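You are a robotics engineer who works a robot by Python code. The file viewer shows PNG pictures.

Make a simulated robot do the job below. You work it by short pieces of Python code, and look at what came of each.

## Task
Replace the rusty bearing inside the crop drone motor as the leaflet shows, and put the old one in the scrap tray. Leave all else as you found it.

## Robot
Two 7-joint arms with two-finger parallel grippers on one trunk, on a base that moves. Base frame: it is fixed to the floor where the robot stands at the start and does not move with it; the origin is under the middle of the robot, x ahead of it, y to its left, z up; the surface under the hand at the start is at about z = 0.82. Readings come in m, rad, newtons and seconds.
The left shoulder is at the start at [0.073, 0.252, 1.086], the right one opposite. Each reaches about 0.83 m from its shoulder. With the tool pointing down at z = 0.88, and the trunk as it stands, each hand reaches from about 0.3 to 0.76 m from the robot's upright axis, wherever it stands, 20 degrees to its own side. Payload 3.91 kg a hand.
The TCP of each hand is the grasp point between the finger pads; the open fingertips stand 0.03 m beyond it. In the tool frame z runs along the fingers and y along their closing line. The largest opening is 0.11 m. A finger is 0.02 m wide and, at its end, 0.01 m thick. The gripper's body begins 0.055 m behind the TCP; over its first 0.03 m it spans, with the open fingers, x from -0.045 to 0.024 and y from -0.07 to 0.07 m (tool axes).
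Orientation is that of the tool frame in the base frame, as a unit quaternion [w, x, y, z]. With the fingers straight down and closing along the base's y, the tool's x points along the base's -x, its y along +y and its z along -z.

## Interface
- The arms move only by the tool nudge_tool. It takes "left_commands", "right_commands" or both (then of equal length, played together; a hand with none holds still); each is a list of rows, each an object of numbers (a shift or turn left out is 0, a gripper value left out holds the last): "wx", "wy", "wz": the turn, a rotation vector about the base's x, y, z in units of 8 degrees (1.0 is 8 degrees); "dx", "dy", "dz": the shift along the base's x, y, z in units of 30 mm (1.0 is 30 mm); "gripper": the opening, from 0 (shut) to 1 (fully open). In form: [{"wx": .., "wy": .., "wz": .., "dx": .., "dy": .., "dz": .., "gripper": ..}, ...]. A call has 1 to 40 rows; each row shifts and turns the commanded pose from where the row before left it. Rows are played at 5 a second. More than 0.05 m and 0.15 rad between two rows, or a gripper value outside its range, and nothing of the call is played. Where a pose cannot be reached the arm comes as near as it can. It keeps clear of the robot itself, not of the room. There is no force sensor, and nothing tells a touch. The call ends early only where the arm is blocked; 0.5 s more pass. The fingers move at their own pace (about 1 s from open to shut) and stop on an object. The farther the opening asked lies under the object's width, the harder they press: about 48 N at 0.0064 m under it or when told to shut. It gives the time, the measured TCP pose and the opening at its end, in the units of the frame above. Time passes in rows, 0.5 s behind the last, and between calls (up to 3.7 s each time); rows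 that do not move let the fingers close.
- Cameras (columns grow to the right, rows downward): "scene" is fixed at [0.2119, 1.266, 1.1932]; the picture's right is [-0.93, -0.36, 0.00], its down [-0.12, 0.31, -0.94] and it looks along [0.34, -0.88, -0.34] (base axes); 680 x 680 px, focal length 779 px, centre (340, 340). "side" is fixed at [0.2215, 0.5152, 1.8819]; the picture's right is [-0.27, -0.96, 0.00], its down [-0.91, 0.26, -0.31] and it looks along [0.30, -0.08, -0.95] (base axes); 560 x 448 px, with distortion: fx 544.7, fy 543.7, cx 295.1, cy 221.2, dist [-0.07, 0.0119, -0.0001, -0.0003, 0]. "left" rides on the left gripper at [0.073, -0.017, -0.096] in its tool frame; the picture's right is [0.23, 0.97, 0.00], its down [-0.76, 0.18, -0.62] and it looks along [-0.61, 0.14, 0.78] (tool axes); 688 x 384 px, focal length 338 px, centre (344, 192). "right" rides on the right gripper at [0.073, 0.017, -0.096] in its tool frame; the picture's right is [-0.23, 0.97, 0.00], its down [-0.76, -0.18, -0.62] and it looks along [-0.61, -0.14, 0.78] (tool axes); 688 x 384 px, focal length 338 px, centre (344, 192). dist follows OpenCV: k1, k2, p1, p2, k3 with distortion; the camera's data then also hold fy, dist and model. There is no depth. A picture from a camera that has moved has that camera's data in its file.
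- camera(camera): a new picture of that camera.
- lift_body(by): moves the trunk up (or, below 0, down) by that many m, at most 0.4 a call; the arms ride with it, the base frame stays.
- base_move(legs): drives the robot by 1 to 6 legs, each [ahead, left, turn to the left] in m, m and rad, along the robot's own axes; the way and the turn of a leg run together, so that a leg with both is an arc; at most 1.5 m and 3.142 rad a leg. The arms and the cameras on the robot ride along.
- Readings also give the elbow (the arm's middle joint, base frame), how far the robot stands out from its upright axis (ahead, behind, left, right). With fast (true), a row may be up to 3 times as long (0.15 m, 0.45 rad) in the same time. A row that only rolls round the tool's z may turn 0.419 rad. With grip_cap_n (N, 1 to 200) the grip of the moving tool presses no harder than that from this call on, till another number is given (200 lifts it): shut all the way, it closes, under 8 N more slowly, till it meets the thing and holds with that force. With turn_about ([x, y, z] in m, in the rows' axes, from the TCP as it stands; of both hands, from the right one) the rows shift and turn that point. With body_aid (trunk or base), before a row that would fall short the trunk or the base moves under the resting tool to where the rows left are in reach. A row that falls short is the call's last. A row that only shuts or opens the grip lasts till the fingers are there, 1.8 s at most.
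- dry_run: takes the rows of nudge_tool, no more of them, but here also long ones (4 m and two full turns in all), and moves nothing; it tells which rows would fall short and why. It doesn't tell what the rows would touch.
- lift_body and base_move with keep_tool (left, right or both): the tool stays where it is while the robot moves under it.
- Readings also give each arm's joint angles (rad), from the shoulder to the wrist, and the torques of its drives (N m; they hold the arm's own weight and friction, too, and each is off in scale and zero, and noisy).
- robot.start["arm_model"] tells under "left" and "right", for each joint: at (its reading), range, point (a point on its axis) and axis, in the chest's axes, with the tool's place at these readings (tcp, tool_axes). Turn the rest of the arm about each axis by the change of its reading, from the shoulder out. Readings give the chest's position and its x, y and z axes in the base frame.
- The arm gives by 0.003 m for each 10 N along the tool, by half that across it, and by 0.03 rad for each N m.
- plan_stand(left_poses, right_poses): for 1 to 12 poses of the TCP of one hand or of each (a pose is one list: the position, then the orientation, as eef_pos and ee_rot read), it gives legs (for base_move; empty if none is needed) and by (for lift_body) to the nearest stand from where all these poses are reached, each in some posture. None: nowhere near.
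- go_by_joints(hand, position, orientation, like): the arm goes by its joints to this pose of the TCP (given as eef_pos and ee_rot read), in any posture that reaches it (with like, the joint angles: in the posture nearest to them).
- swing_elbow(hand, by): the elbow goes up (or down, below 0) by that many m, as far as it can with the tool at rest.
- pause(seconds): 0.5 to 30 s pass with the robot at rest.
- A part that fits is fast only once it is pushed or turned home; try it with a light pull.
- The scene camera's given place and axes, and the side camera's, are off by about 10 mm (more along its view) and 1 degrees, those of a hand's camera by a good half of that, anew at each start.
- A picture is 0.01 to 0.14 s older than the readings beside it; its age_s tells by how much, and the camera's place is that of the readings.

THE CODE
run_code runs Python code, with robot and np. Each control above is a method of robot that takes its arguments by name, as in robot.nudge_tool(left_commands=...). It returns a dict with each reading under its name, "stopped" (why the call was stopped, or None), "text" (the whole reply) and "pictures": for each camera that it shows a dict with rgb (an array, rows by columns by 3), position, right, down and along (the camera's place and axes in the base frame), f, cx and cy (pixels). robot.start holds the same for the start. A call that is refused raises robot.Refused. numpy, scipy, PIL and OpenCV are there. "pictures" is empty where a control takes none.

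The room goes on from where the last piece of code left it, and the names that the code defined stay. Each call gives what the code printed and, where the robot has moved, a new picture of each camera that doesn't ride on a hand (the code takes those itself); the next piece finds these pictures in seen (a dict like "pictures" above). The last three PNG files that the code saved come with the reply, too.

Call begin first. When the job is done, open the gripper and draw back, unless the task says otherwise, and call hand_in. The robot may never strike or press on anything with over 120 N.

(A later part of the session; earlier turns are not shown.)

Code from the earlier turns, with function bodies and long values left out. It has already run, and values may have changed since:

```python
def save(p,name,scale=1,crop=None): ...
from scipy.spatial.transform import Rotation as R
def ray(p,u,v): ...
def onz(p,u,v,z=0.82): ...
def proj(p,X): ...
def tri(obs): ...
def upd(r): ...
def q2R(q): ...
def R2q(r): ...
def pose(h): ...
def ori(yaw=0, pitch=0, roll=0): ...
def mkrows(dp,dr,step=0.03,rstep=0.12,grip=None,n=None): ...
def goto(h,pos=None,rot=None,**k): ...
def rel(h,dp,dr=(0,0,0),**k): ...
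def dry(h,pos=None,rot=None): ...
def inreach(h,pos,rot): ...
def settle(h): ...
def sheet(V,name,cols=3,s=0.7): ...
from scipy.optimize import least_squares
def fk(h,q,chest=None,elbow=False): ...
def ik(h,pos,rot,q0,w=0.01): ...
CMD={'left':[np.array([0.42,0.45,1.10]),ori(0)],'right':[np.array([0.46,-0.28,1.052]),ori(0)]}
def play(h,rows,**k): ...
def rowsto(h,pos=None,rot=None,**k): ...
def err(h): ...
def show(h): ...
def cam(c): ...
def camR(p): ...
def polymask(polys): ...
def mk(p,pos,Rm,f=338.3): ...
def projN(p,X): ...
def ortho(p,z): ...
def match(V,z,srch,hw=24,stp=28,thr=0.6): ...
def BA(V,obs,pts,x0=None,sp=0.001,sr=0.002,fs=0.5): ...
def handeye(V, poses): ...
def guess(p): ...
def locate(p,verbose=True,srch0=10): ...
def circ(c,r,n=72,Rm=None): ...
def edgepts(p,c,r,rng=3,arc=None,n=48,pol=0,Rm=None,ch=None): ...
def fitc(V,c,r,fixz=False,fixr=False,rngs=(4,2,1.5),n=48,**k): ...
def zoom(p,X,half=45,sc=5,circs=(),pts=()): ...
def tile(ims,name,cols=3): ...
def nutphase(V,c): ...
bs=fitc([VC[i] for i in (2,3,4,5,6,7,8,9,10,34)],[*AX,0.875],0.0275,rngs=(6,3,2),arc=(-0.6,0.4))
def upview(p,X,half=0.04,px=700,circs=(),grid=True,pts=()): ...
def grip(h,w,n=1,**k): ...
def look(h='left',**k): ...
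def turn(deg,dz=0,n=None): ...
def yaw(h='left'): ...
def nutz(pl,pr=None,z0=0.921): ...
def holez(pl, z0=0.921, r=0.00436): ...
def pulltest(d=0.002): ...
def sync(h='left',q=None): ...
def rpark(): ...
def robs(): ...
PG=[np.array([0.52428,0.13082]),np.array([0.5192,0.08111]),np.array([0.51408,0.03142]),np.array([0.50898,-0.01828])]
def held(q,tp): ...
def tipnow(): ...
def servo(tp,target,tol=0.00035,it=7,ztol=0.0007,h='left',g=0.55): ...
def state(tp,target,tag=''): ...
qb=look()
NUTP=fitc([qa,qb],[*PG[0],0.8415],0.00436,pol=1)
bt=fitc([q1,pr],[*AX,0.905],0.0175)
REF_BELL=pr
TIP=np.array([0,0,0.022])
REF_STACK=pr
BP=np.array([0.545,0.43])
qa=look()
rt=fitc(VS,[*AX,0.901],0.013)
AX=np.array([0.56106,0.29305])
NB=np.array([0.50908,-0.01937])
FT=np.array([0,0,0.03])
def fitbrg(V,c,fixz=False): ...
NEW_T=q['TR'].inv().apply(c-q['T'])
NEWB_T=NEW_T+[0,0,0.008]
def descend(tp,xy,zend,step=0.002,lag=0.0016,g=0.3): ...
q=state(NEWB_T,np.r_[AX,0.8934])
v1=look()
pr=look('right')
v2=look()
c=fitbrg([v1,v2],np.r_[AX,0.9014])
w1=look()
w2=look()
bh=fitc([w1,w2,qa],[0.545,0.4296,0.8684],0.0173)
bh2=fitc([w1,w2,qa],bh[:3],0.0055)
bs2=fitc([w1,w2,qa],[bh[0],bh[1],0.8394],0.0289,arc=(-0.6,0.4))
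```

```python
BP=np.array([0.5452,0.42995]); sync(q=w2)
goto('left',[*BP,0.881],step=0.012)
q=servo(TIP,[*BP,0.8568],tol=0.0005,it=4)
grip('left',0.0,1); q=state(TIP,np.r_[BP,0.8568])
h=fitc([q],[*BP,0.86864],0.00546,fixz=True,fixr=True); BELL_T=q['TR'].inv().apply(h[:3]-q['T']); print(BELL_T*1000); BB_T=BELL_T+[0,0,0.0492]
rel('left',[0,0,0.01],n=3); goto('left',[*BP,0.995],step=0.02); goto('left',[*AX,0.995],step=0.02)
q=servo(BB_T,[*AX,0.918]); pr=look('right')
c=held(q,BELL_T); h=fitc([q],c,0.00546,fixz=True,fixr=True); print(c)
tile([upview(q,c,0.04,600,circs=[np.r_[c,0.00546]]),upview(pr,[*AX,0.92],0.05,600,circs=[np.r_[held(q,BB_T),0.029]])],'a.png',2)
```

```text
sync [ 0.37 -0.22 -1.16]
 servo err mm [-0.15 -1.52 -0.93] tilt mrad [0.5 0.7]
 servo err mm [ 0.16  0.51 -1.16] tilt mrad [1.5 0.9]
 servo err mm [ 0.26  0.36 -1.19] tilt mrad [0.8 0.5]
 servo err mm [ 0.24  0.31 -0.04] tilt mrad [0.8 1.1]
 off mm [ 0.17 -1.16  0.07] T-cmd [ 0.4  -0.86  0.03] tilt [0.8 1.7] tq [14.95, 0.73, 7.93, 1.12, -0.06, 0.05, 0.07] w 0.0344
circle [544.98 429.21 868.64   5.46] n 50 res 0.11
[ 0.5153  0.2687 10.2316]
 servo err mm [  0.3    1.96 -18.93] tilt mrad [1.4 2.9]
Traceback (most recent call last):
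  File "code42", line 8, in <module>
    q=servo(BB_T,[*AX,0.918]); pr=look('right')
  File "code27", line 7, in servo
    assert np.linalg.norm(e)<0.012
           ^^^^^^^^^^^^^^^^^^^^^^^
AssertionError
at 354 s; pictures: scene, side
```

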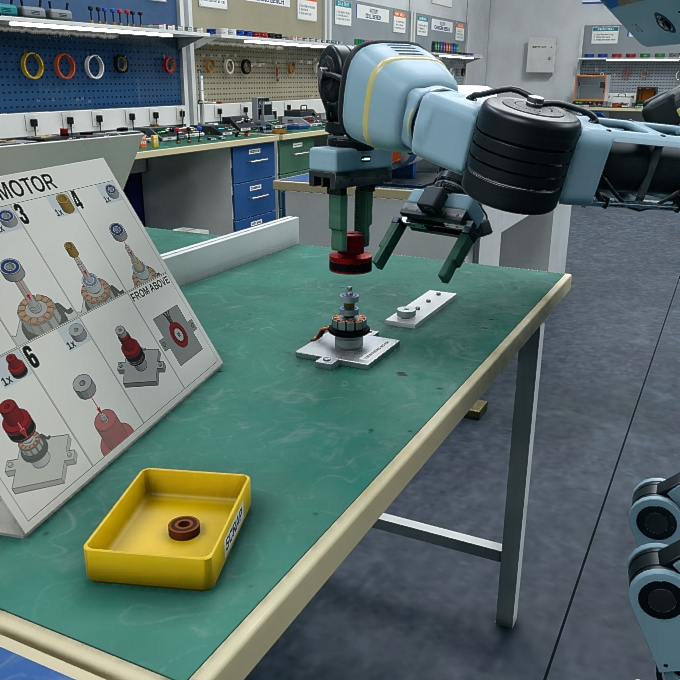

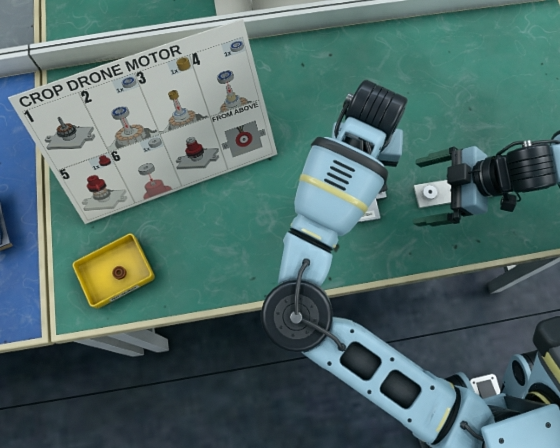

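```python
rel('left',[0.0003,0.0015,-0.018],n=4)
q=servo(BB_T,[*AX,0.918]); pr=look('right')
c=held(q,BELL_T); h=fitc([q],c,0.00546,fixz=True,fixr=True); print(c)
tile([upview(q,c,0.04,600,circs=[np.r_[c,0.00546]]),upview(pr,[*AX,0.92],0.05,600,circs=[np.r_[held(q,BB_T),0.029]])],'a.png',2)
```

```text
servo err mm [-0.17 -1.38  0.84] tilt mrad [1.7 2. ]
 servo err mm [-0.35 -1.19  0.44] tilt mrad [1.6 2.2]
 servo err mm [ 0.21  0.17 -0.33] tilt mrad [2.  2.3]
loc n 403 res 0.06 TCP [0.5003 0.1624 0.9341] tip-cmd mm [ 0.24 -2.7  -1.03] rot mrad [-4.1  2.4 -1.5]
circle [560.76 292.76 967.53   5.46] n 50 res 0.15
[0.5608 0.2928 0.9675]
at 356 s; pictures: scene, side, a.png
```

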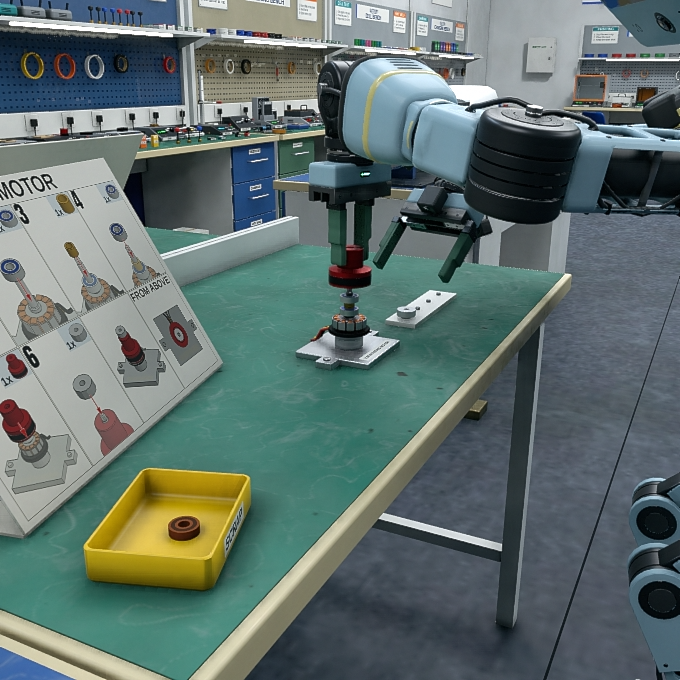

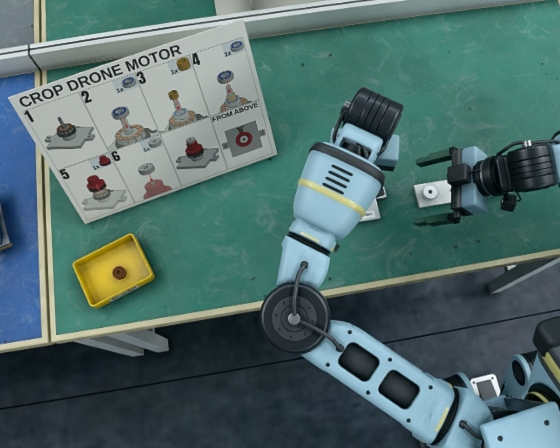

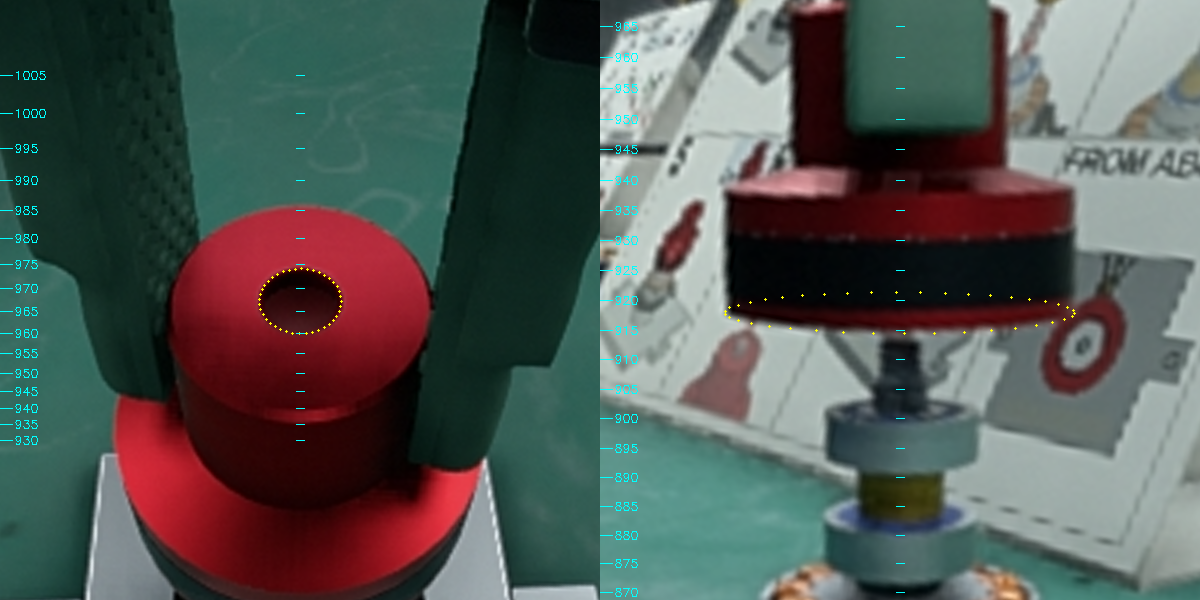

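```python
q=descend(BELL_T,AX,0.937,step=0.005)
if q['T'][2]-CMD['left'][0][2]<0.0016: q=descend(BELL_T,AX,0.905,step=0.002)
pr=look('right'); c=held(q,BELL_T)
tile([upview(q,c,0.04,600,circs=[np.r_[c,0.00546]]),upview(pr,[*AX,0.88],0.05,600,circs=[bt,bs])],'a.png',2)
```

```text
off mm [ 0.75  0.05 25.02] T-cmd [ 0.98  0.25 -0.5 ] tilt [1.  2.4] tq [17.67, 0.09, 8.19, 0.63, -0.09, 0.16, 0.05] w 0.0344
 off mm [-0.05 -0.14 20.87] T-cmd [0.4  0.08 0.35] tilt [1.5 2.1] tq [17.28, 0.09, 8.09, 1.0, -0.16, 0.17, 0.1] w 0.0344
 off mm [ 0.15 -0.28 15.12] T-cmd [ 0.58 -0.1  -0.41] tilt [1.7 1.8] tq [17.55, 0.0, 8.17, 0.93, -0.12, 0.14, 0.07] w 0.0344
 off mm [-1.1   0.06  9.85] T-cmd [-0.62  0.16 -0.67] tilt [1.6 2.6] tq [17.6, 0.22, 8.23, 0.91, -0.05, 0.15, 0.04] w 0.0344
 off mm [0.05 0.77 5.49] T-cmd [ 0.2   0.88 -0.03] tilt [1.  2.4] tq [17.66, -0.04, 8.29, 1.09, -0.14, 0.15, 0.11] w 0.0344
 off mm [ 0.5  -0.04  1.  ] T-cmd [0.66 0.31 0.47] tilt [1.7 2.2] tq [17.26, -0.38, 8.24, 0.9, -0.12, 0.16, 0.06] w 0.0344
 off mm [-0.12 -0.4   0.45] T-cmd [ 0.19 -0.07  0.45] tilt [1.9 2.1] tq [17.21, -0.63, 8.23, 0.74, -0.06, 0.12, 0.01] w 0.0344
 off mm [ 0.2  -0.5  29.98] T-cmd [ 0.48 -0.27 -0.02] tilt [1.5 1.9] tq [17.5, 0.25, 8.14, 1.17, -0.13, 0.15, 0.08] w 0.0344
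 off mm [-0.19  0.48 28.55] T-cmd [0.15 0.57 0.55] tilt [1.5 1.5] tq [17.26, -0.55, 8.16, 0.7, -0.12, 0.18, 0.12] w 0.0344
 off mm [ 0.14 -0.05 25.98] T-cmd [ 0.42  0.18 -0.02] tilt [1.3 1.9] tq [17.46, 0.37, 8.12, 1.22, -0.12, 0.14, 0.08] w 0.0344
 off mm [ 0.2  -0.03 23.4 ] T-cmd [ 0.53  0.18 -0.6 ] tilt [1.2 2. ] tq [17.49, 0.49, 8.24, 1.2, -0.1, 0.15, 0.07] w 0.0344
 off mm [ 0.22  0.03 21.99] T-cmd [ 0.61  0.23 -0.01] tilt [1.3 1.8] tq [17.48, 0.53, 8.26, 1.14, -0.11, 0.17, 0.07] w 0.0344
 off mm [-0.08  0.86 20.04] T-cmd [0.36 1.08 0.04] tilt [2.  1.4] tq [17.23, -0.48, 8.2, 0.78, -0.15, 0.01, 0.1] w 0.0344
 off mm [ 0.48  0.06 18.44] T-cmd [0.91 0.53 0.44] tilt [1.2 2.4] tq [17.27, 0.55, 8.35, 1.29, -0.05, 0.14, 0.05] w 0.0344
 off mm [ 0.46  0.15 16.23] T-cmd [1.03 0.63 0.23] tilt [1.2 2.1] tq [17.31, 0.54, 8.24, 1.19, -0.1, 0.18, 0.07] w 0.0344
 off mm [-0.35 -0.12 13.43] T-cmd [ 0.35  0.41 -0.57] tilt [1.4 1.9] tq [17.22, 0.68, 8.16, 1.26, -0.14, 0.18, 0.06] w 0.0344
 off mm [-0.32  0.01 11.79] T-cmd [ 0.29  0.51 -0.21] tilt [1.4 1.8] tq [17.51, 0.78, 8.24, 1.22, -0.12, 0.16, 0.08] w 0.0344
 off mm [-0.27  0.01 10.32] T-cmd [0.23 0.51 0.32] tilt [1.5 2. ] tq [17.46, 0.73, 8.24, 1.34, -0.1, 0.14, 0.08] w 0.0344
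 off mm [-0.17  0.08  7.85] T-cmd [ 0.25  0.59 -0.15] tilt [1.4 1.7] tq [17.48, 0.52, 8.23, 1.18, -0.12, 0.14, 0.07] w 0.0344
 off mm [-0.1   0.09  6.28] T-cmd [0.27 0.62 0.28] tilt [1.3 1.8] tq [17.27, 0.08, 8.24, 0.93, -0.14, 0.15, 0.04] w 0.0344
 off mm [0.08 0.13 3.66] T-cmd [ 0.42  0.68 -0.34] tilt [1.5 1.9] tq [17.49, 0.51, 8.29, 1.22, -0.1, 0.16, 0.07] w 0.0344
 off mm [-0.56 -0.02  1.98] T-cmd [-0.2   0.57 -0.02] tilt [1.9 1.7] tq [16.99, 0.51, 8.33, 1.33, -0.02, 0.06, 0.1] w 0.0344
 off mm [0.26 0.39 0.37] T-cmd [0.46 0.97 0.37] tilt [1.1 1.8] tq [17.45, -0.28, 8.29, 0.93, -0.13, 0.16, 0.05] w 0.0344
loc n 395 res 0.065 TCP [0.5003 0.1624 0.934 ] tip-cmd mm [ 0.26 -2.66 -1.04] rot mrad [-4.   2.4 -1.4]
at 371 s; pictures: scene, side, a.png
```

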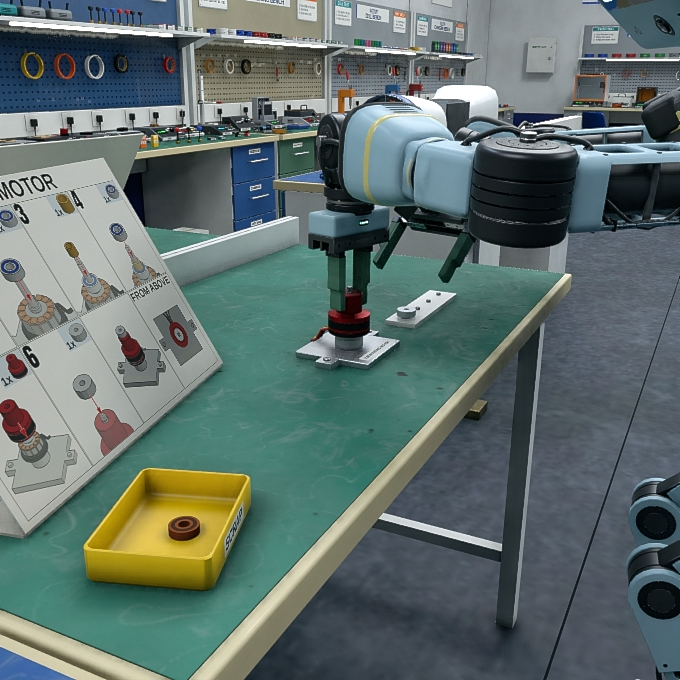

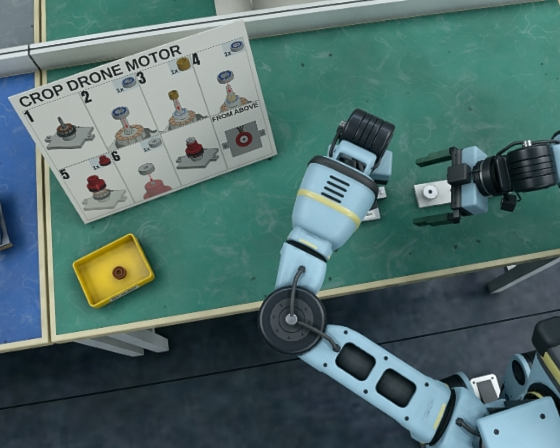

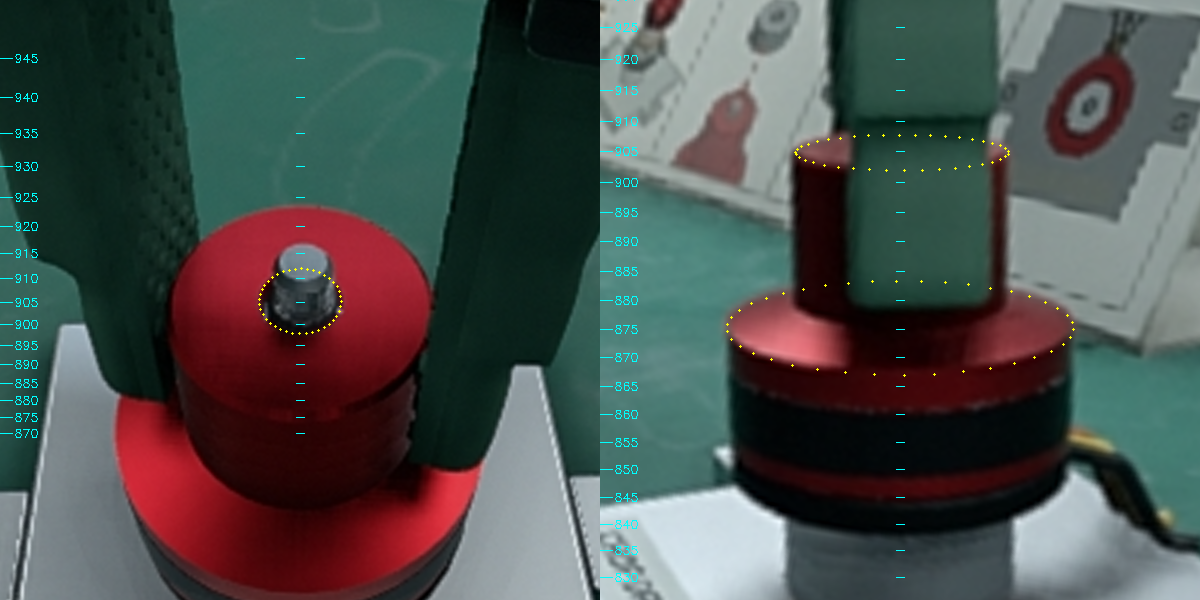

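```python
rel('left',[0,0,-0.0015],n=2); q=state(BELL_T,np.r_[AX,0.905]); rel('left',[0,0,0.001],n=1)
grip('left',0.056,1); rel('left',[0,0,0.07],n=5); v=sync(); pr=look('right')
b=fitc([v,pr],[*AX,0.905],0.0175); print(bt)
tile([upview(pr,[*AX,0.88],0.045,600,circs=[bt,bs]),upview(REF_BELL,[*AX,0.88],0.045,600,circs=[bt,bs])],'a.png',2)
rpark(); grip('left',0.044,0)
goto('left',[*PG[0],0.98]); goto('left',[*PG[0],0.90],ori(-57),step=0.02); n1=look(); goto('left',[*PG[0],0.89],ori(3)); n2=sync()
NUTP=fitc([n1,n2,qb],NUTP[:3],0.00436,pol=1); print(nutphase([n1,n2,qb],NUTP[:3]))
tile([upview(n,NUTP[:3],0.03,500,circs=[NUTP]) for n in (n1,n2)],'b.png',2)
```

```text
off mm [ 0.71 -0.51  0.18] T-cmd [0.9  0.07 1.68] tilt [2.1 2.7] tq [14.78, 0.43, 7.05, 1.31, -0.14, 0.24, 0.02] w 0.0344
sync [ 0.04 -0.81 -0.28]
loc n 389 res 0.06 TCP [0.5002 0.1623 0.934 ] tip-cmd mm [ 0.21 -2.76 -1.04] rot mrad [-3.9  2.3 -1.3]
circle [561.81 292.56 905.03  17.28] n 84 res 0.18
[0.5614 0.2931 0.905  0.0173]
loc n 153 res 0.068 TCP [0.5239 0.1321 0.9   ] tip-cmd mm [-0.35  1.35 -0.04] rot mrad [ 2.  -0.  -6.9]
sync [0.17 1.44 0.73]
circle [524.63 130.6  841.09   4.35] n 146 res 0.12
(np.float64(19.613009336841756), np.float64(0.05751248860848706))
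at 385 s; pictures: scene, side, a.png, b.png
```

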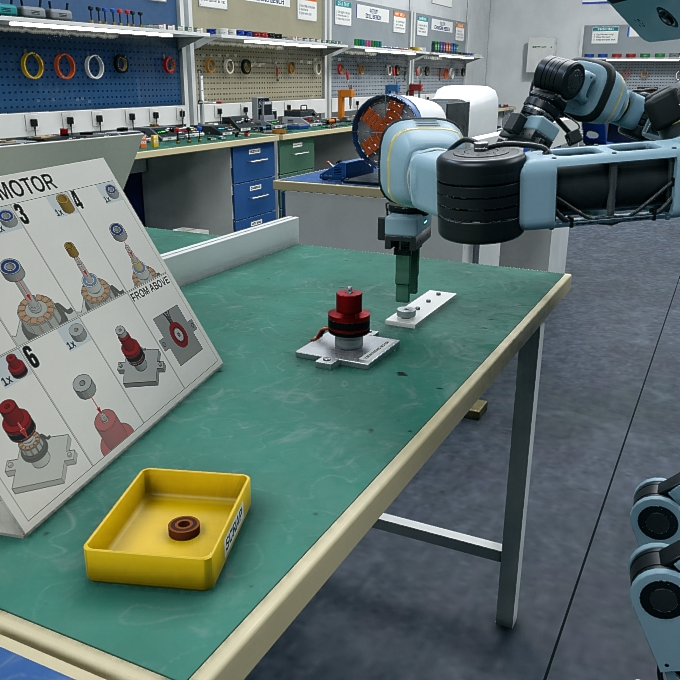

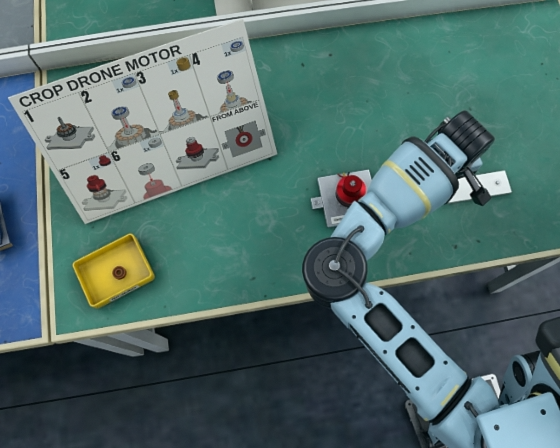

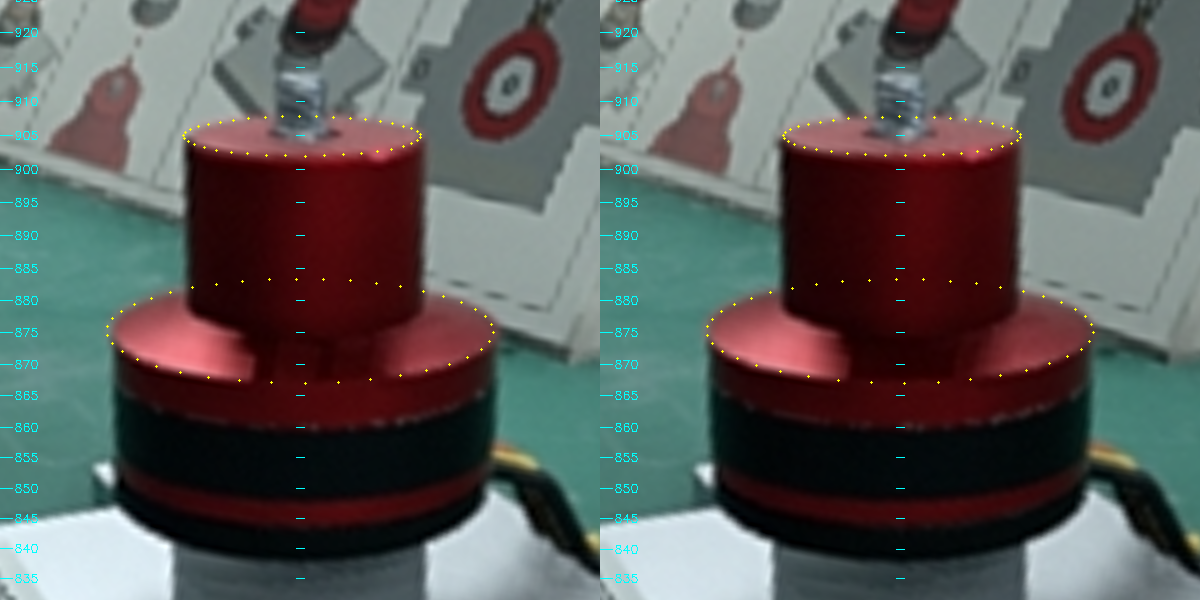

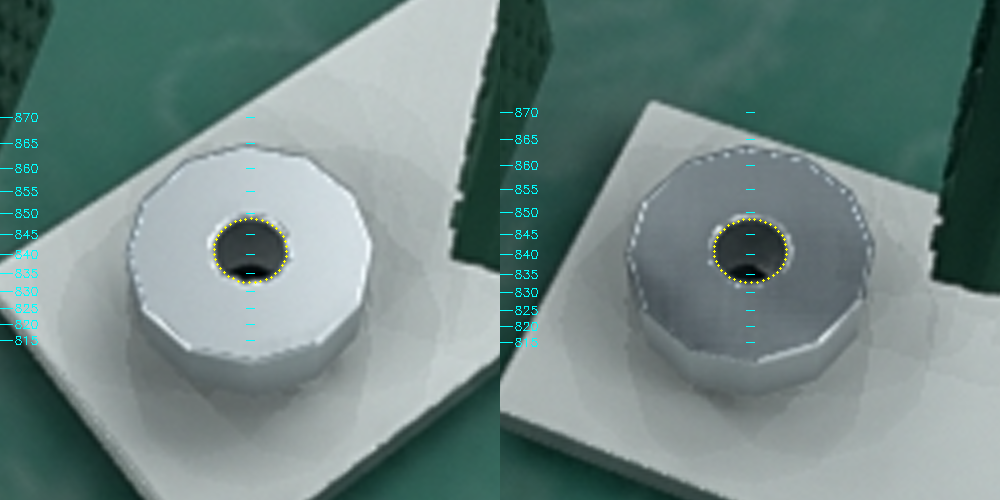

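```python
NP=NUTP[:2]
goto('left',[*NP,0.863],ori(4.5),step=0.01)
q=servo(FT,[*NP,0.8305],tol=0.0005,it=5,ztol=0.0006)
grip('left',0.0,1); q=state(FT,np.r_[NP,0.8305])
h=fitc([q],NUTP[:3],0.00436,pol=1,fixz=True,fixr=True); NUT_T=q['TR'].inv().apply(h[:3]-q['T']); print(NUT_T*1000); NB_T=NUT_T+[0,0,0.0137]
rel('left',[0,0,0.008],n=4); goto('left',[*NP,0.98],step=0.02); goto('left',[*AX,0.98],ori(68)); YAW=68
robs(); sync()
goto('left',[*AX,0.9165+NB_T[2]+0.002],step=0.01)
q=look(); pr=look('right'); c=held(q,NUT_T); print(c); h=fitc([q],c,0.00436,pol=1,fixz=True,fixr=True)
tile([upview(q,c,0.03,600,circs=[np.r_[c,0.00436]]),upview(pr,[*AX,0.915],0.03,600,circs=[np.r_[held(q,NB_T),0.008],np.r_[c,0.0146]])],'a.png',2)
```

```text
servo err mm [-0.28 -0.29 -3.34] tilt mrad [3.6 4.8]
 servo err mm [0.04 0.23 0.11] tilt mrad [4.7 3.9]
 off mm [ 0.33  0.01 -0.08] T-cmd [0.39 0.18 0.03] tilt [4.1 6. ] tq [17.92, -0.28, 7.88, 2.32, 0.21, 0.22, 0.09] w 0.0245
circle [523.77 130.69 841.09   4.36] n 50 res 0.11
[ 1.128   0.2285 19.3237]
sync [-0.47  0.61 -0.37]
loc n 136 res 0.071 TCP [0.5619 0.2922 0.9508] tip-cmd mm [ 0.94 -0.85 -0.7 ] rot mrad [-0.5 -2.  -3.9]
loc n 390 res 0.053 TCP [0.5019 0.1639 0.9329] tip-cmd mm [ 1.91 -1.15 -2.14] rot mrad [-0.6  0.8 -2.2]
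[0.5613 0.2912 0.9315]
circle [561.29 291.16 931.5    4.36] n 48 res 0.27
at 397 s; pictures: scene, side, a.png
```

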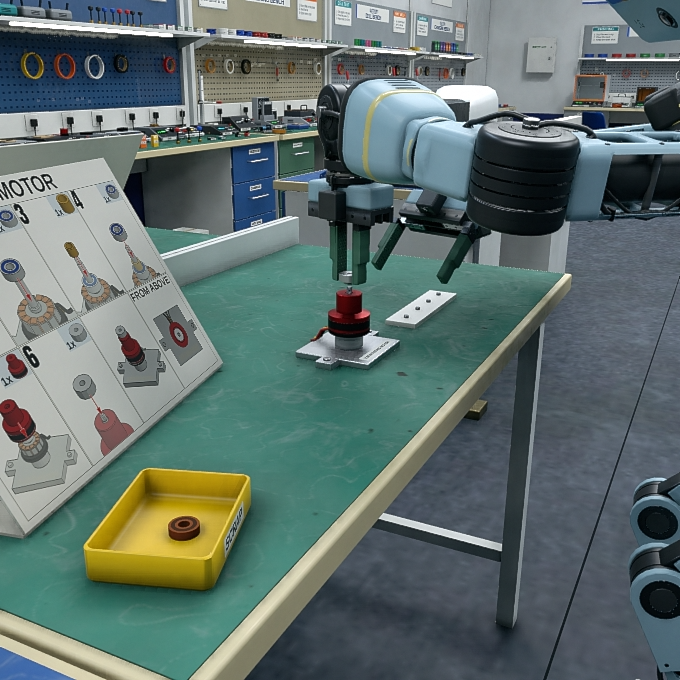

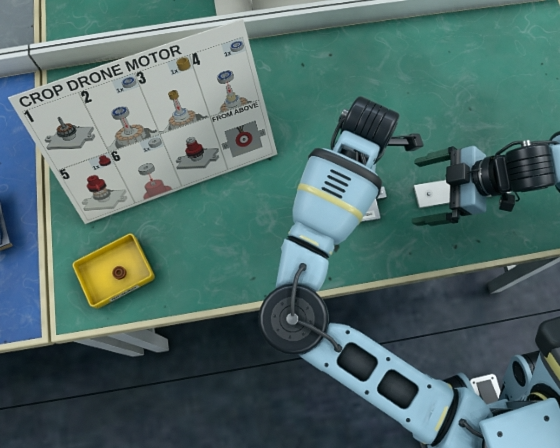

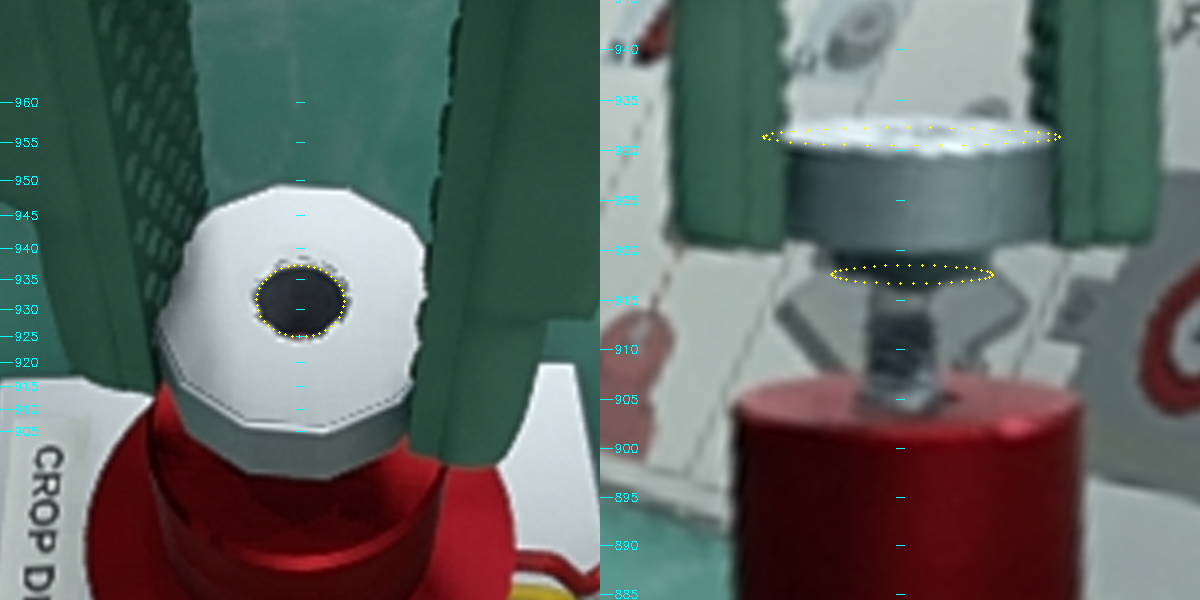

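```python
qA,pA=q,pr
goto('left',[*AX,0.965],ori(-25)); YAW=-25; settle('left')
qB=look(); pB=look('right'); c=held(qB,NUT_T)
goto('left',[*AX,0.965],ori(10)); qC=look(); pC=look('right'); cC=held(qC,NUT_T); YAW=10
tile([upview(pB,c-[0,0,0.007],0.025,700,circs=[np.r_[held(qB,NB_T),0.008],np.r_[c,0.0146],np.r_[c-[0,0,0.01],0.0146]]),upview(pC,cC-[0,0,0.007],0.025,700,circs=[np.r_[held(qC,NB_T),0.008],np.r_[cC,0.0146],np.r_[cC-[0,0,0.01],0.0146]])],'a.png',2)
```

```text
loc n 217 res 0.041 TCP [0.5603 0.2919 0.9655] tip-cmd mm [-0.72 -1.13  0.46] rot mrad [ 1.2 -0.1 -3. ]
loc n 390 res 0.059 TCP [0.5018 0.1639 0.9329] tip-cmd mm [ 1.83 -1.1  -2.17] rot mrad [-0.7  0.7 -2.5]
loc n 319 res 0.048 TCP [0.5609 0.2917 0.9656] tip-cmd mm [-0.19 -1.3   0.56] rot mrad [ 0.8  1.2 -1.5]
loc n 384 res 0.052 TCP [0.5019 0.1644 0.9334] tip-cmd mm [ 1.93 -0.6  -1.64] rot mrad [-0.8  0.8 -2.5]
at 403 s; pictures: scene, side, a.png
```

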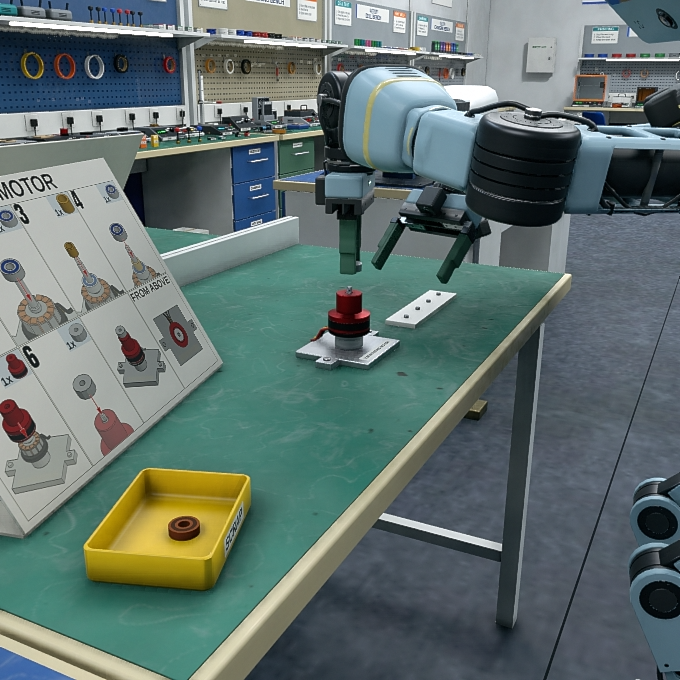

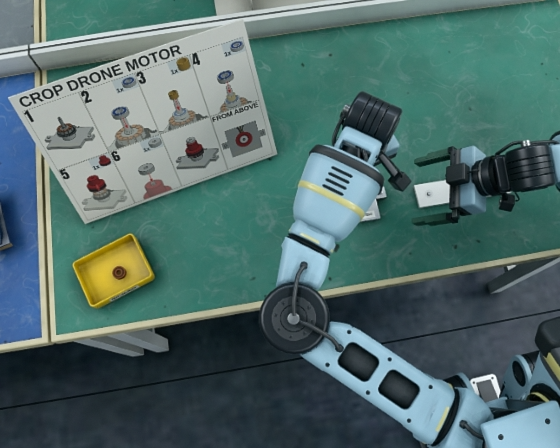

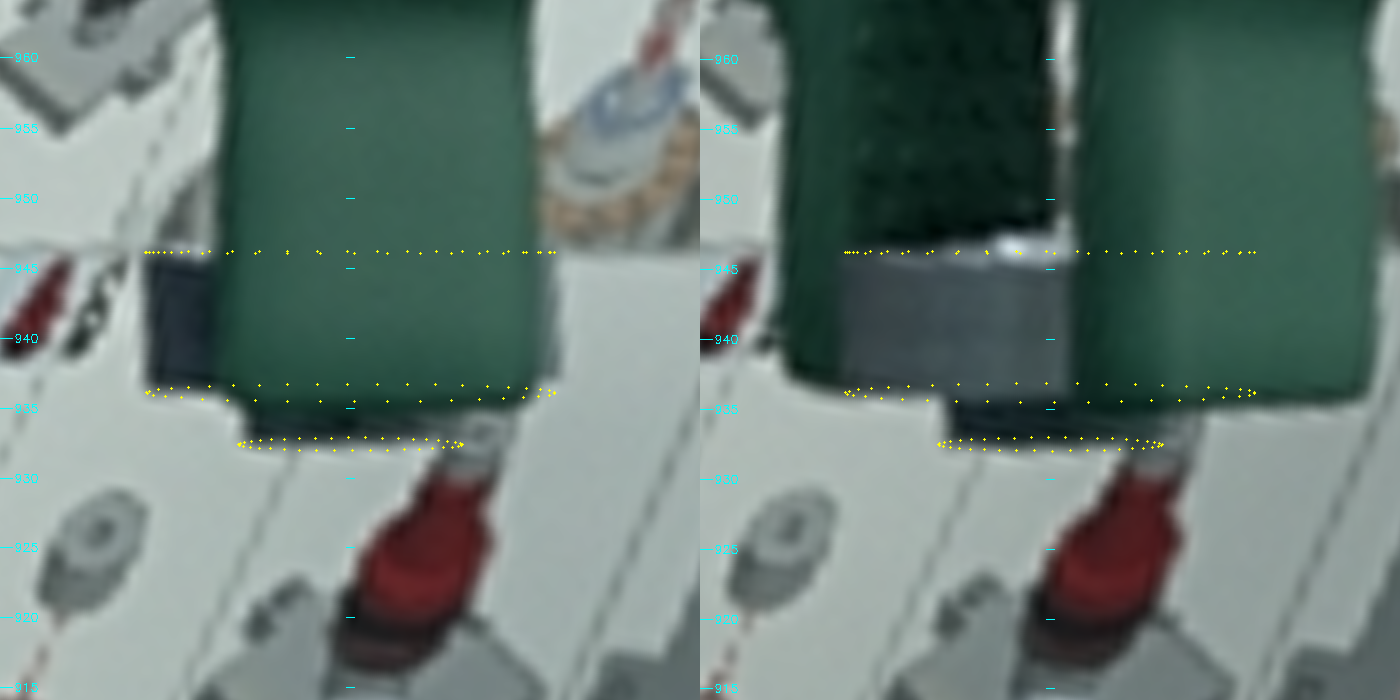

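```python
def totool(p,q):
    Ri=q['TR'].inv(); return mk(p,Ri.apply(p['position']-q['T']),(Ri*R.from_matrix(camR(p))).as_matrix(),p['f'])
VT=[totool(qA,qA),totool(qB,qB),totool(qC,qC),totool(pA,qA)]
x=np.r_[NUT_T,0,0.04]
n=120; ang=np.linspace(0,2*np.pi,n,endpoint=False)
for rg in (2.5,1.5,1.5):
    E=[]
    for p in VT:
        i,e,nr=edgepts(p,x[:3],0.0146,rg,n=n,Rm=R.from_rotvec([x[3],x[4],0]),pol=-1); k=np.abs(np.sin(ang[i]))<0.72; E.append((i[k],e[k],nr[k]))
    H=[edgepts(p,x[:3],0.00436,rg,n=48,Rm=R.from_rotvec([x[3],x[4],0]),pol=1) for p in VT[:3]]
    def f(y):
        Rm=R.from_rotvec([y[3],y[4],0])
        return np.concatenate([((projN(p,circ(y[:3],0.0146,n,Rm)[i])[0]-e)*nr).sum(1) for p,(i,e,nr) in zip(VT,E)]+[((projN(p,circ(y[:3],0.00436,48,Rm)[i])[0]-e)*nr).sum(1) for p,(i,e,nr) in zip(VT,H)]+[[y[3]*300]])
    s=least_squares(f,x,loss='soft_l1',f_scale=0.3,x_scale=[1e-3]*3+[.05]*2); x=s.x; print(x[:3]*1000,np.degrees(x[3:]),np.median(np.abs(s.fun)))
axis_t=R.from_rotvec([x[3],x[4],0]).apply([0,0,1]); print(axis_t)
```

```text
[ 1.3081  0.1881 19.2541] [-0.028  -1.9777] 0.30895601672963646
[ 1.3997  0.1936 19.1565] [-0.0004 -2.2082] 0.32071030988381266
[ 1.4035  0.1952 19.1498] [ 0.0019 -2.2167] 0.3249507571901045
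[-0.0387 -0.      0.9993]
at 403 s; pictures: none, as the robot has not moved
```

```python
TILT=np.radians(2.3); RC=R.from_rotvec([0,TILT,0]); axis_t=RC.inv().apply([0,0,1])
NUT_T=np.array([0.00135,0.00019,0.0192]); NB_T=NUT_T+axis_t*0.0137
Rt=ori(-25)*RC; goto('left',np.r_[AX,0.921]-Rt.apply(NB_T),Rt,step=0.006); YAW=-25
q=servo(NB_T,[*AX,0.917]); pr=look('right'); c=held(q,NUT_T); print(q['TR'].apply(axis_t))
tile([upview(q,c,0.025,700,circs=[np.r_[c,0.00436],np.r_[c,0.0146]]),upview(pr,[*AX,0.917],0.025,700,circs=[np.r_[held(q,NB_T),0.008],np.r_[c,0.0146],np.r_[c-[0,0,0.01],0.0146]])],'a.png',2)
```

```text
servo err mm [ 0.57  1.39 -4.29] tilt mrad [-41.8  20.2]
 servo err mm [ 0.29  0.22 -0.46] tilt mrad [-41.5  20.3]
 servo err mm [-0.5  -0.35 -0.5 ] tilt mrad [-41.5  19.8]
 servo err mm [-0.57 -0.28 -0.42] tilt mrad [-41.2  19.8]
 servo err mm [-0.55 -0.18 -0.41] tilt mrad [-41.1  20. ]
 servo err mm [0.23 0.3  0.4 ] tilt mrad [-41.2  20.3]
 servo err mm [0.34 0.26 0.2 ] tilt mrad [-41.   20.1]
 servo err mm [ 0.33  0.15 -0.74] tilt mrad [-41.  20.]
loc n 387 res 0.059 TCP [0.5019 0.1645 0.9333] tip-cmd mm [ 1.92 -0.57 -1.7 ] rot mrad [-0.9  0.9 -2.6]
[-0.0047  0.0029 -1.    ]
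at 408 s; pictures: scene, side, a.png
```

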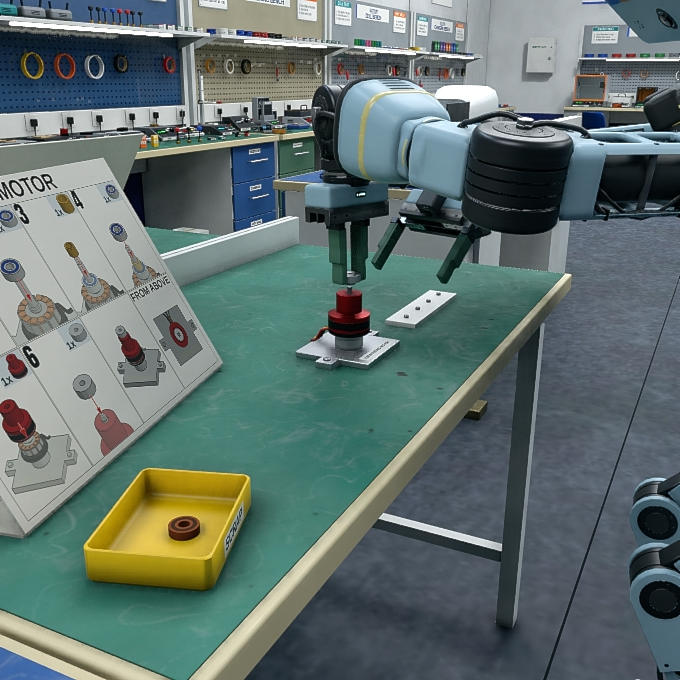

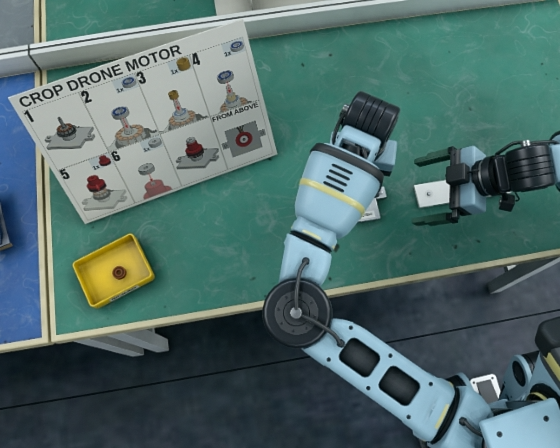

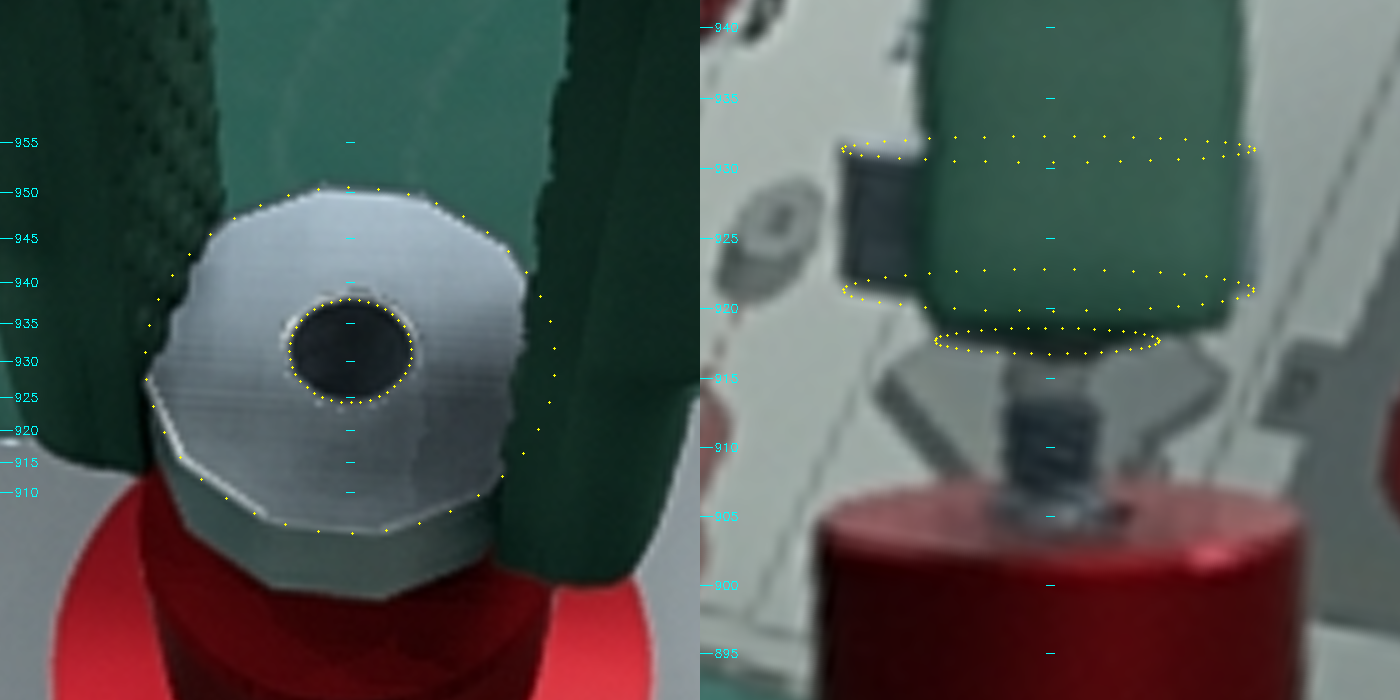

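```python
def spin(deg,dz=0,tp=None,stepdeg=7.5):
    global YAW
    n=int(np.ceil(abs(deg)/stepdeg)); rows=[]; Rr=CMD['left'][1]; tp=NB_T if tp is None else tp
    for i in range(n):
        w=np.array([0,0,np.radians(deg/n)]); R2=R.from_rotvec(w)*Rr
        rows+=mkrows(Rr.apply(tp)-R2.apply(tp)+[0,0,dz/n],w,n=1); Rr=R2
    YAW+=deg; return play('left',rows)
spin(135); show('left')
q=servo(NB_T,[*AX,0.9155]); print(q['TR'].apply(axis_t))
q=descend(NUT_T,AX,0.9235,step=0.0012,lag=0.0014)
pr=look('right'); c=held(q,NUT_T)
tile([upview(q,c,0.025,700,circs=[np.r_[c,0.00436],np.r_[c,0.0146]]),upview(pr,[*AX,0.917],0.025,700,circs=[np.r_[held(q,NB_T),0.008],np.r_[c,0.0146],np.r_[c-[0,0,0.01],0.0146]])],'a.png',2)
```

```text
left cmd [0.5603 0.2949 0.9506] err mm [-2.   0.5  0.1] mrad [ 6. -1. -6.] w 0.0244 j [ 2.12  0.86 -1.43  1.6   1.6  -1.69  2.66]
 servo err mm [ 0.53 -0.39 -2.14] tilt mrad [ 15.3 -33.4]
 servo err mm [ 0.52 -0.37  0.2 ] tilt mrad [ 15.6 -33.2]
 servo err mm [ 0.41 -0.52  0.26] tilt mrad [ 15.  -33.5]
 servo err mm [-0.68 -0.07 -0.56] tilt mrad [ 15.7 -33.2]
 servo err mm [-0.25  0.31  0.31] tilt mrad [ 15.6 -33.7]
 servo err mm [-0.37  0.35  0.43] tilt mrad [ 15.  -33.4]
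 servo err mm [ 0.48  0.15 -0.48] tilt mrad [ 15.  -33.2]
 servo err mm [ 0.44  0.22 -0.57] tilt mrad [ 15.6 -33.2]
[ 0.0021  0.0046 -1.    ]
 off mm [-0.36 -0.36  5.26] T-cmd [-0.02 -0.16  0.19] tilt [ 15.3 -33.6] tq [16.75, 0.28, 7.94, 1.18, -0.12, 0.24, 0.07] w 0.0244
 off mm [-0.5   0.19  3.35] T-cmd [-0.3   0.31 -0.53] tilt [ 17.1 -34.9] tq [17.59, -0.37, 7.81, 0.69, 0.05, 0.0, 0.06] w 0.0244
 off mm [-0.2  -0.04  1.95] T-cmd [-0.07  0.11 -0.72] tilt [ 13.1 -33.7] tq [17.13, -0.07, 8.41, -0.07, -0.62, 0.4, 0.02] w 0.0244
 off mm [-0.21 -0.04  1.94] T-cmd [-0.14  0.11  0.47] tilt [ 12.6 -34.3] tq [15.52, 0.2, 7.57, 1.26, -0.13, 0.15, 0.13] w 0.0244
 off mm [-0.16 -0.05  1.93] T-cmd [-0.15  0.08  1.65] tilt [ 12.6 -34. ] tq [14.18, -0.45, 6.62, 0.93, -0.14, 0.24, 0.1] w 0.0244
LAG
loc n 390 res 0.056 TCP [0.5018 0.1643 0.9334] tip-cmd mm [ 1.81 -0.71 -1.62] rot mrad [-0.7  0.9 -2.4]
at 420 s; pictures: scene, side, a.png
```

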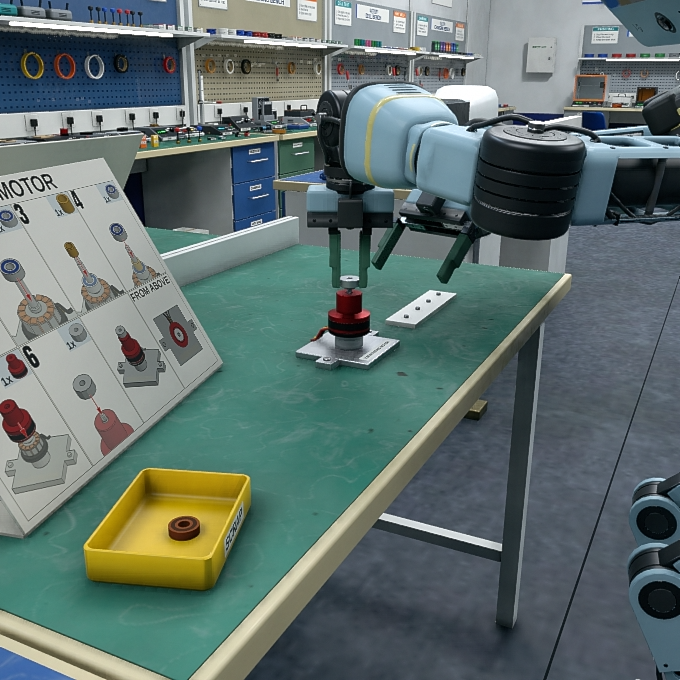

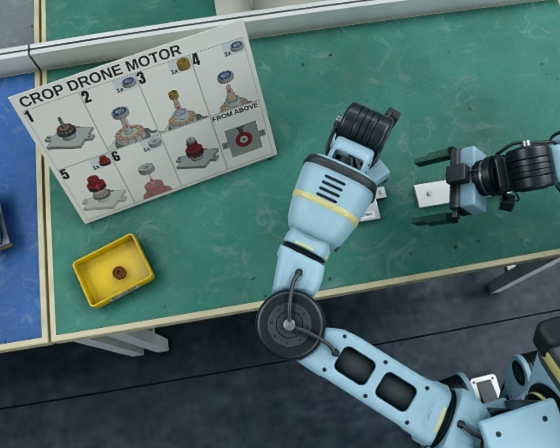

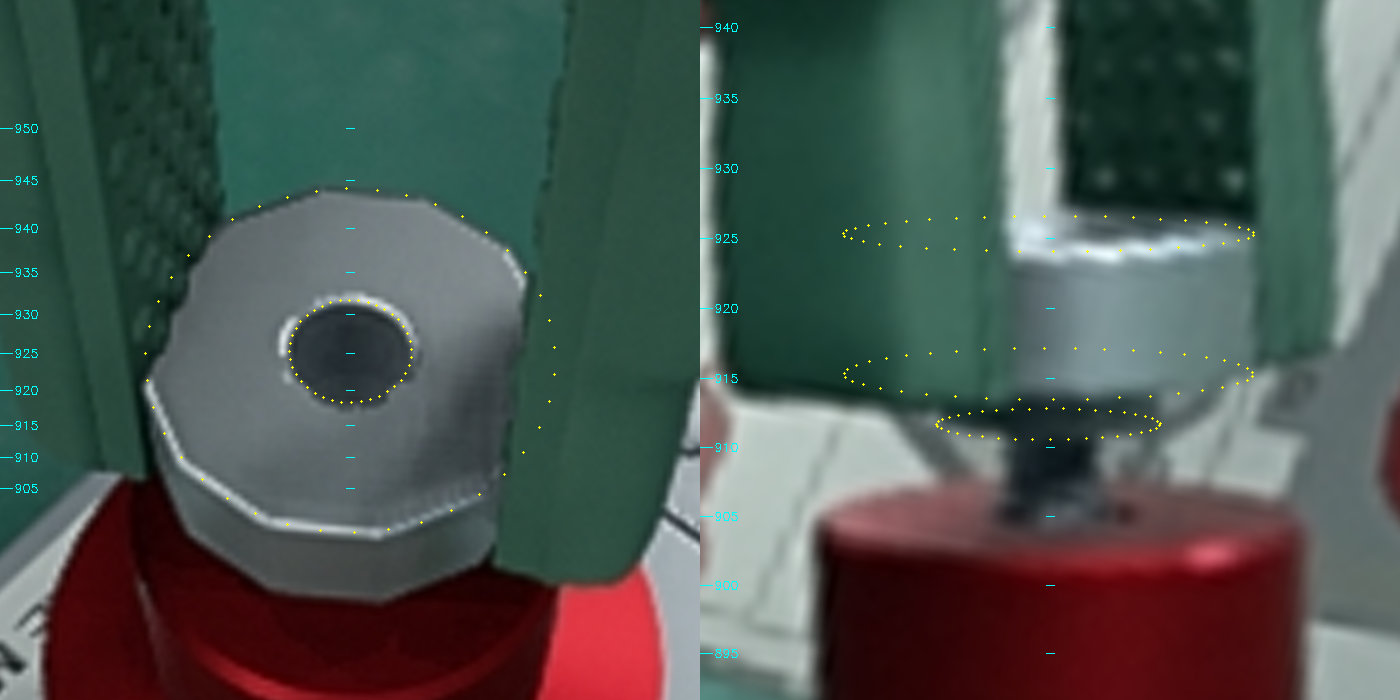

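```python
SCR=0
for i in range(4):
    spin(-72.5,-0.00015); SCR+=72.5; q=state(NUT_T,np.r_[AX,0.9203],str(SCR))
show('left')
a=look(verbose=False); up=(a['T'][2]-CMD['left'][0][2])+0.0018
rel('left',[0,0,up],n=3); q=state(NUT_T,np.r_[AX,0.9203],'pull'); rel('left',[0,0,-0.0018],n=2); q=state(NUT_T,np.r_[AX,0.9203],'back')
pr=look('right'); c=held(q,NUT_T)
tile([upview(q,c,0.025,700,circs=[np.r_[c,0.00436],np.r_[c,0.0146]]),upview(pr,[*AX,0.917],0.025,700,circs=[np.r_[held(q,NB_T),0.008],np.r_[c,0.0146],np.r_[c-[0,0,0.01],0.0146]])],'a.png',2)
```

```text
72.5 off mm [0.01 0.05 4.91] T-cmd [0.06 0.19 1.57] tilt [-35.2 -21.4] tq [15.22, 0.02, 6.65, 0.46, -0.65, 0.38, 0.0] w 0.0244
145.0 off mm [ 0.13 -0.06  4.57] T-cmd [0.04 0.1  1.39] tilt [-29.2  25.5] tq [15.66, 1.12, 6.94, 0.76, -0.12, -0.43, 0.03] w 0.0244
217.5 off mm [ 0.02 -0.27  4.24] T-cmd [-0.07 -0.03  1.21] tilt [15.9 36.6] tq [14.38, 0.37, 6.38, 0.6, -0.07, -0.21, 0.03] w 0.0244
290.0 off mm [-0.23 -0.12  4.15] T-cmd [-0.22  0.09  1.27] tilt [38.6 -0.5] tq [15.71, 0.97, 7.42, 0.37, -0.64, 0.36, 0.02] w 0.0244
left cmd [0.559  0.293  0.9423] err mm [ 0.3 -0.8  1.8] mrad [-2.  2. -6.] w 0.0244 j [ 2.09  0.86 -1.41  1.63  1.54 -1.69 -2.38]
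pull off mm [-0.2  -0.13  4.16] T-cmd [-0.19  0.1  -1.79] tilt [38.6 -0.8] tq [19.22, 2.28, 9.31, 0.61, -0.39, -0.51, 0.05] w 0.0244
back off mm [-0.18 -0.14  4.13] T-cmd [-0.18  0.09 -0.02] tilt [39.  -0.9] tq [17.48, 1.55, 8.62, 0.2, -0.33, -0.38, 0.05] w 0.0244
loc n 382 res 0.059 TCP [0.5021 0.1642 0.9334] tip-cmd mm [ 2.1  -0.86 -1.58] rot mrad [-0.7  0.9 -2.7]
at 430 s; pictures: scene, side, a.png
```

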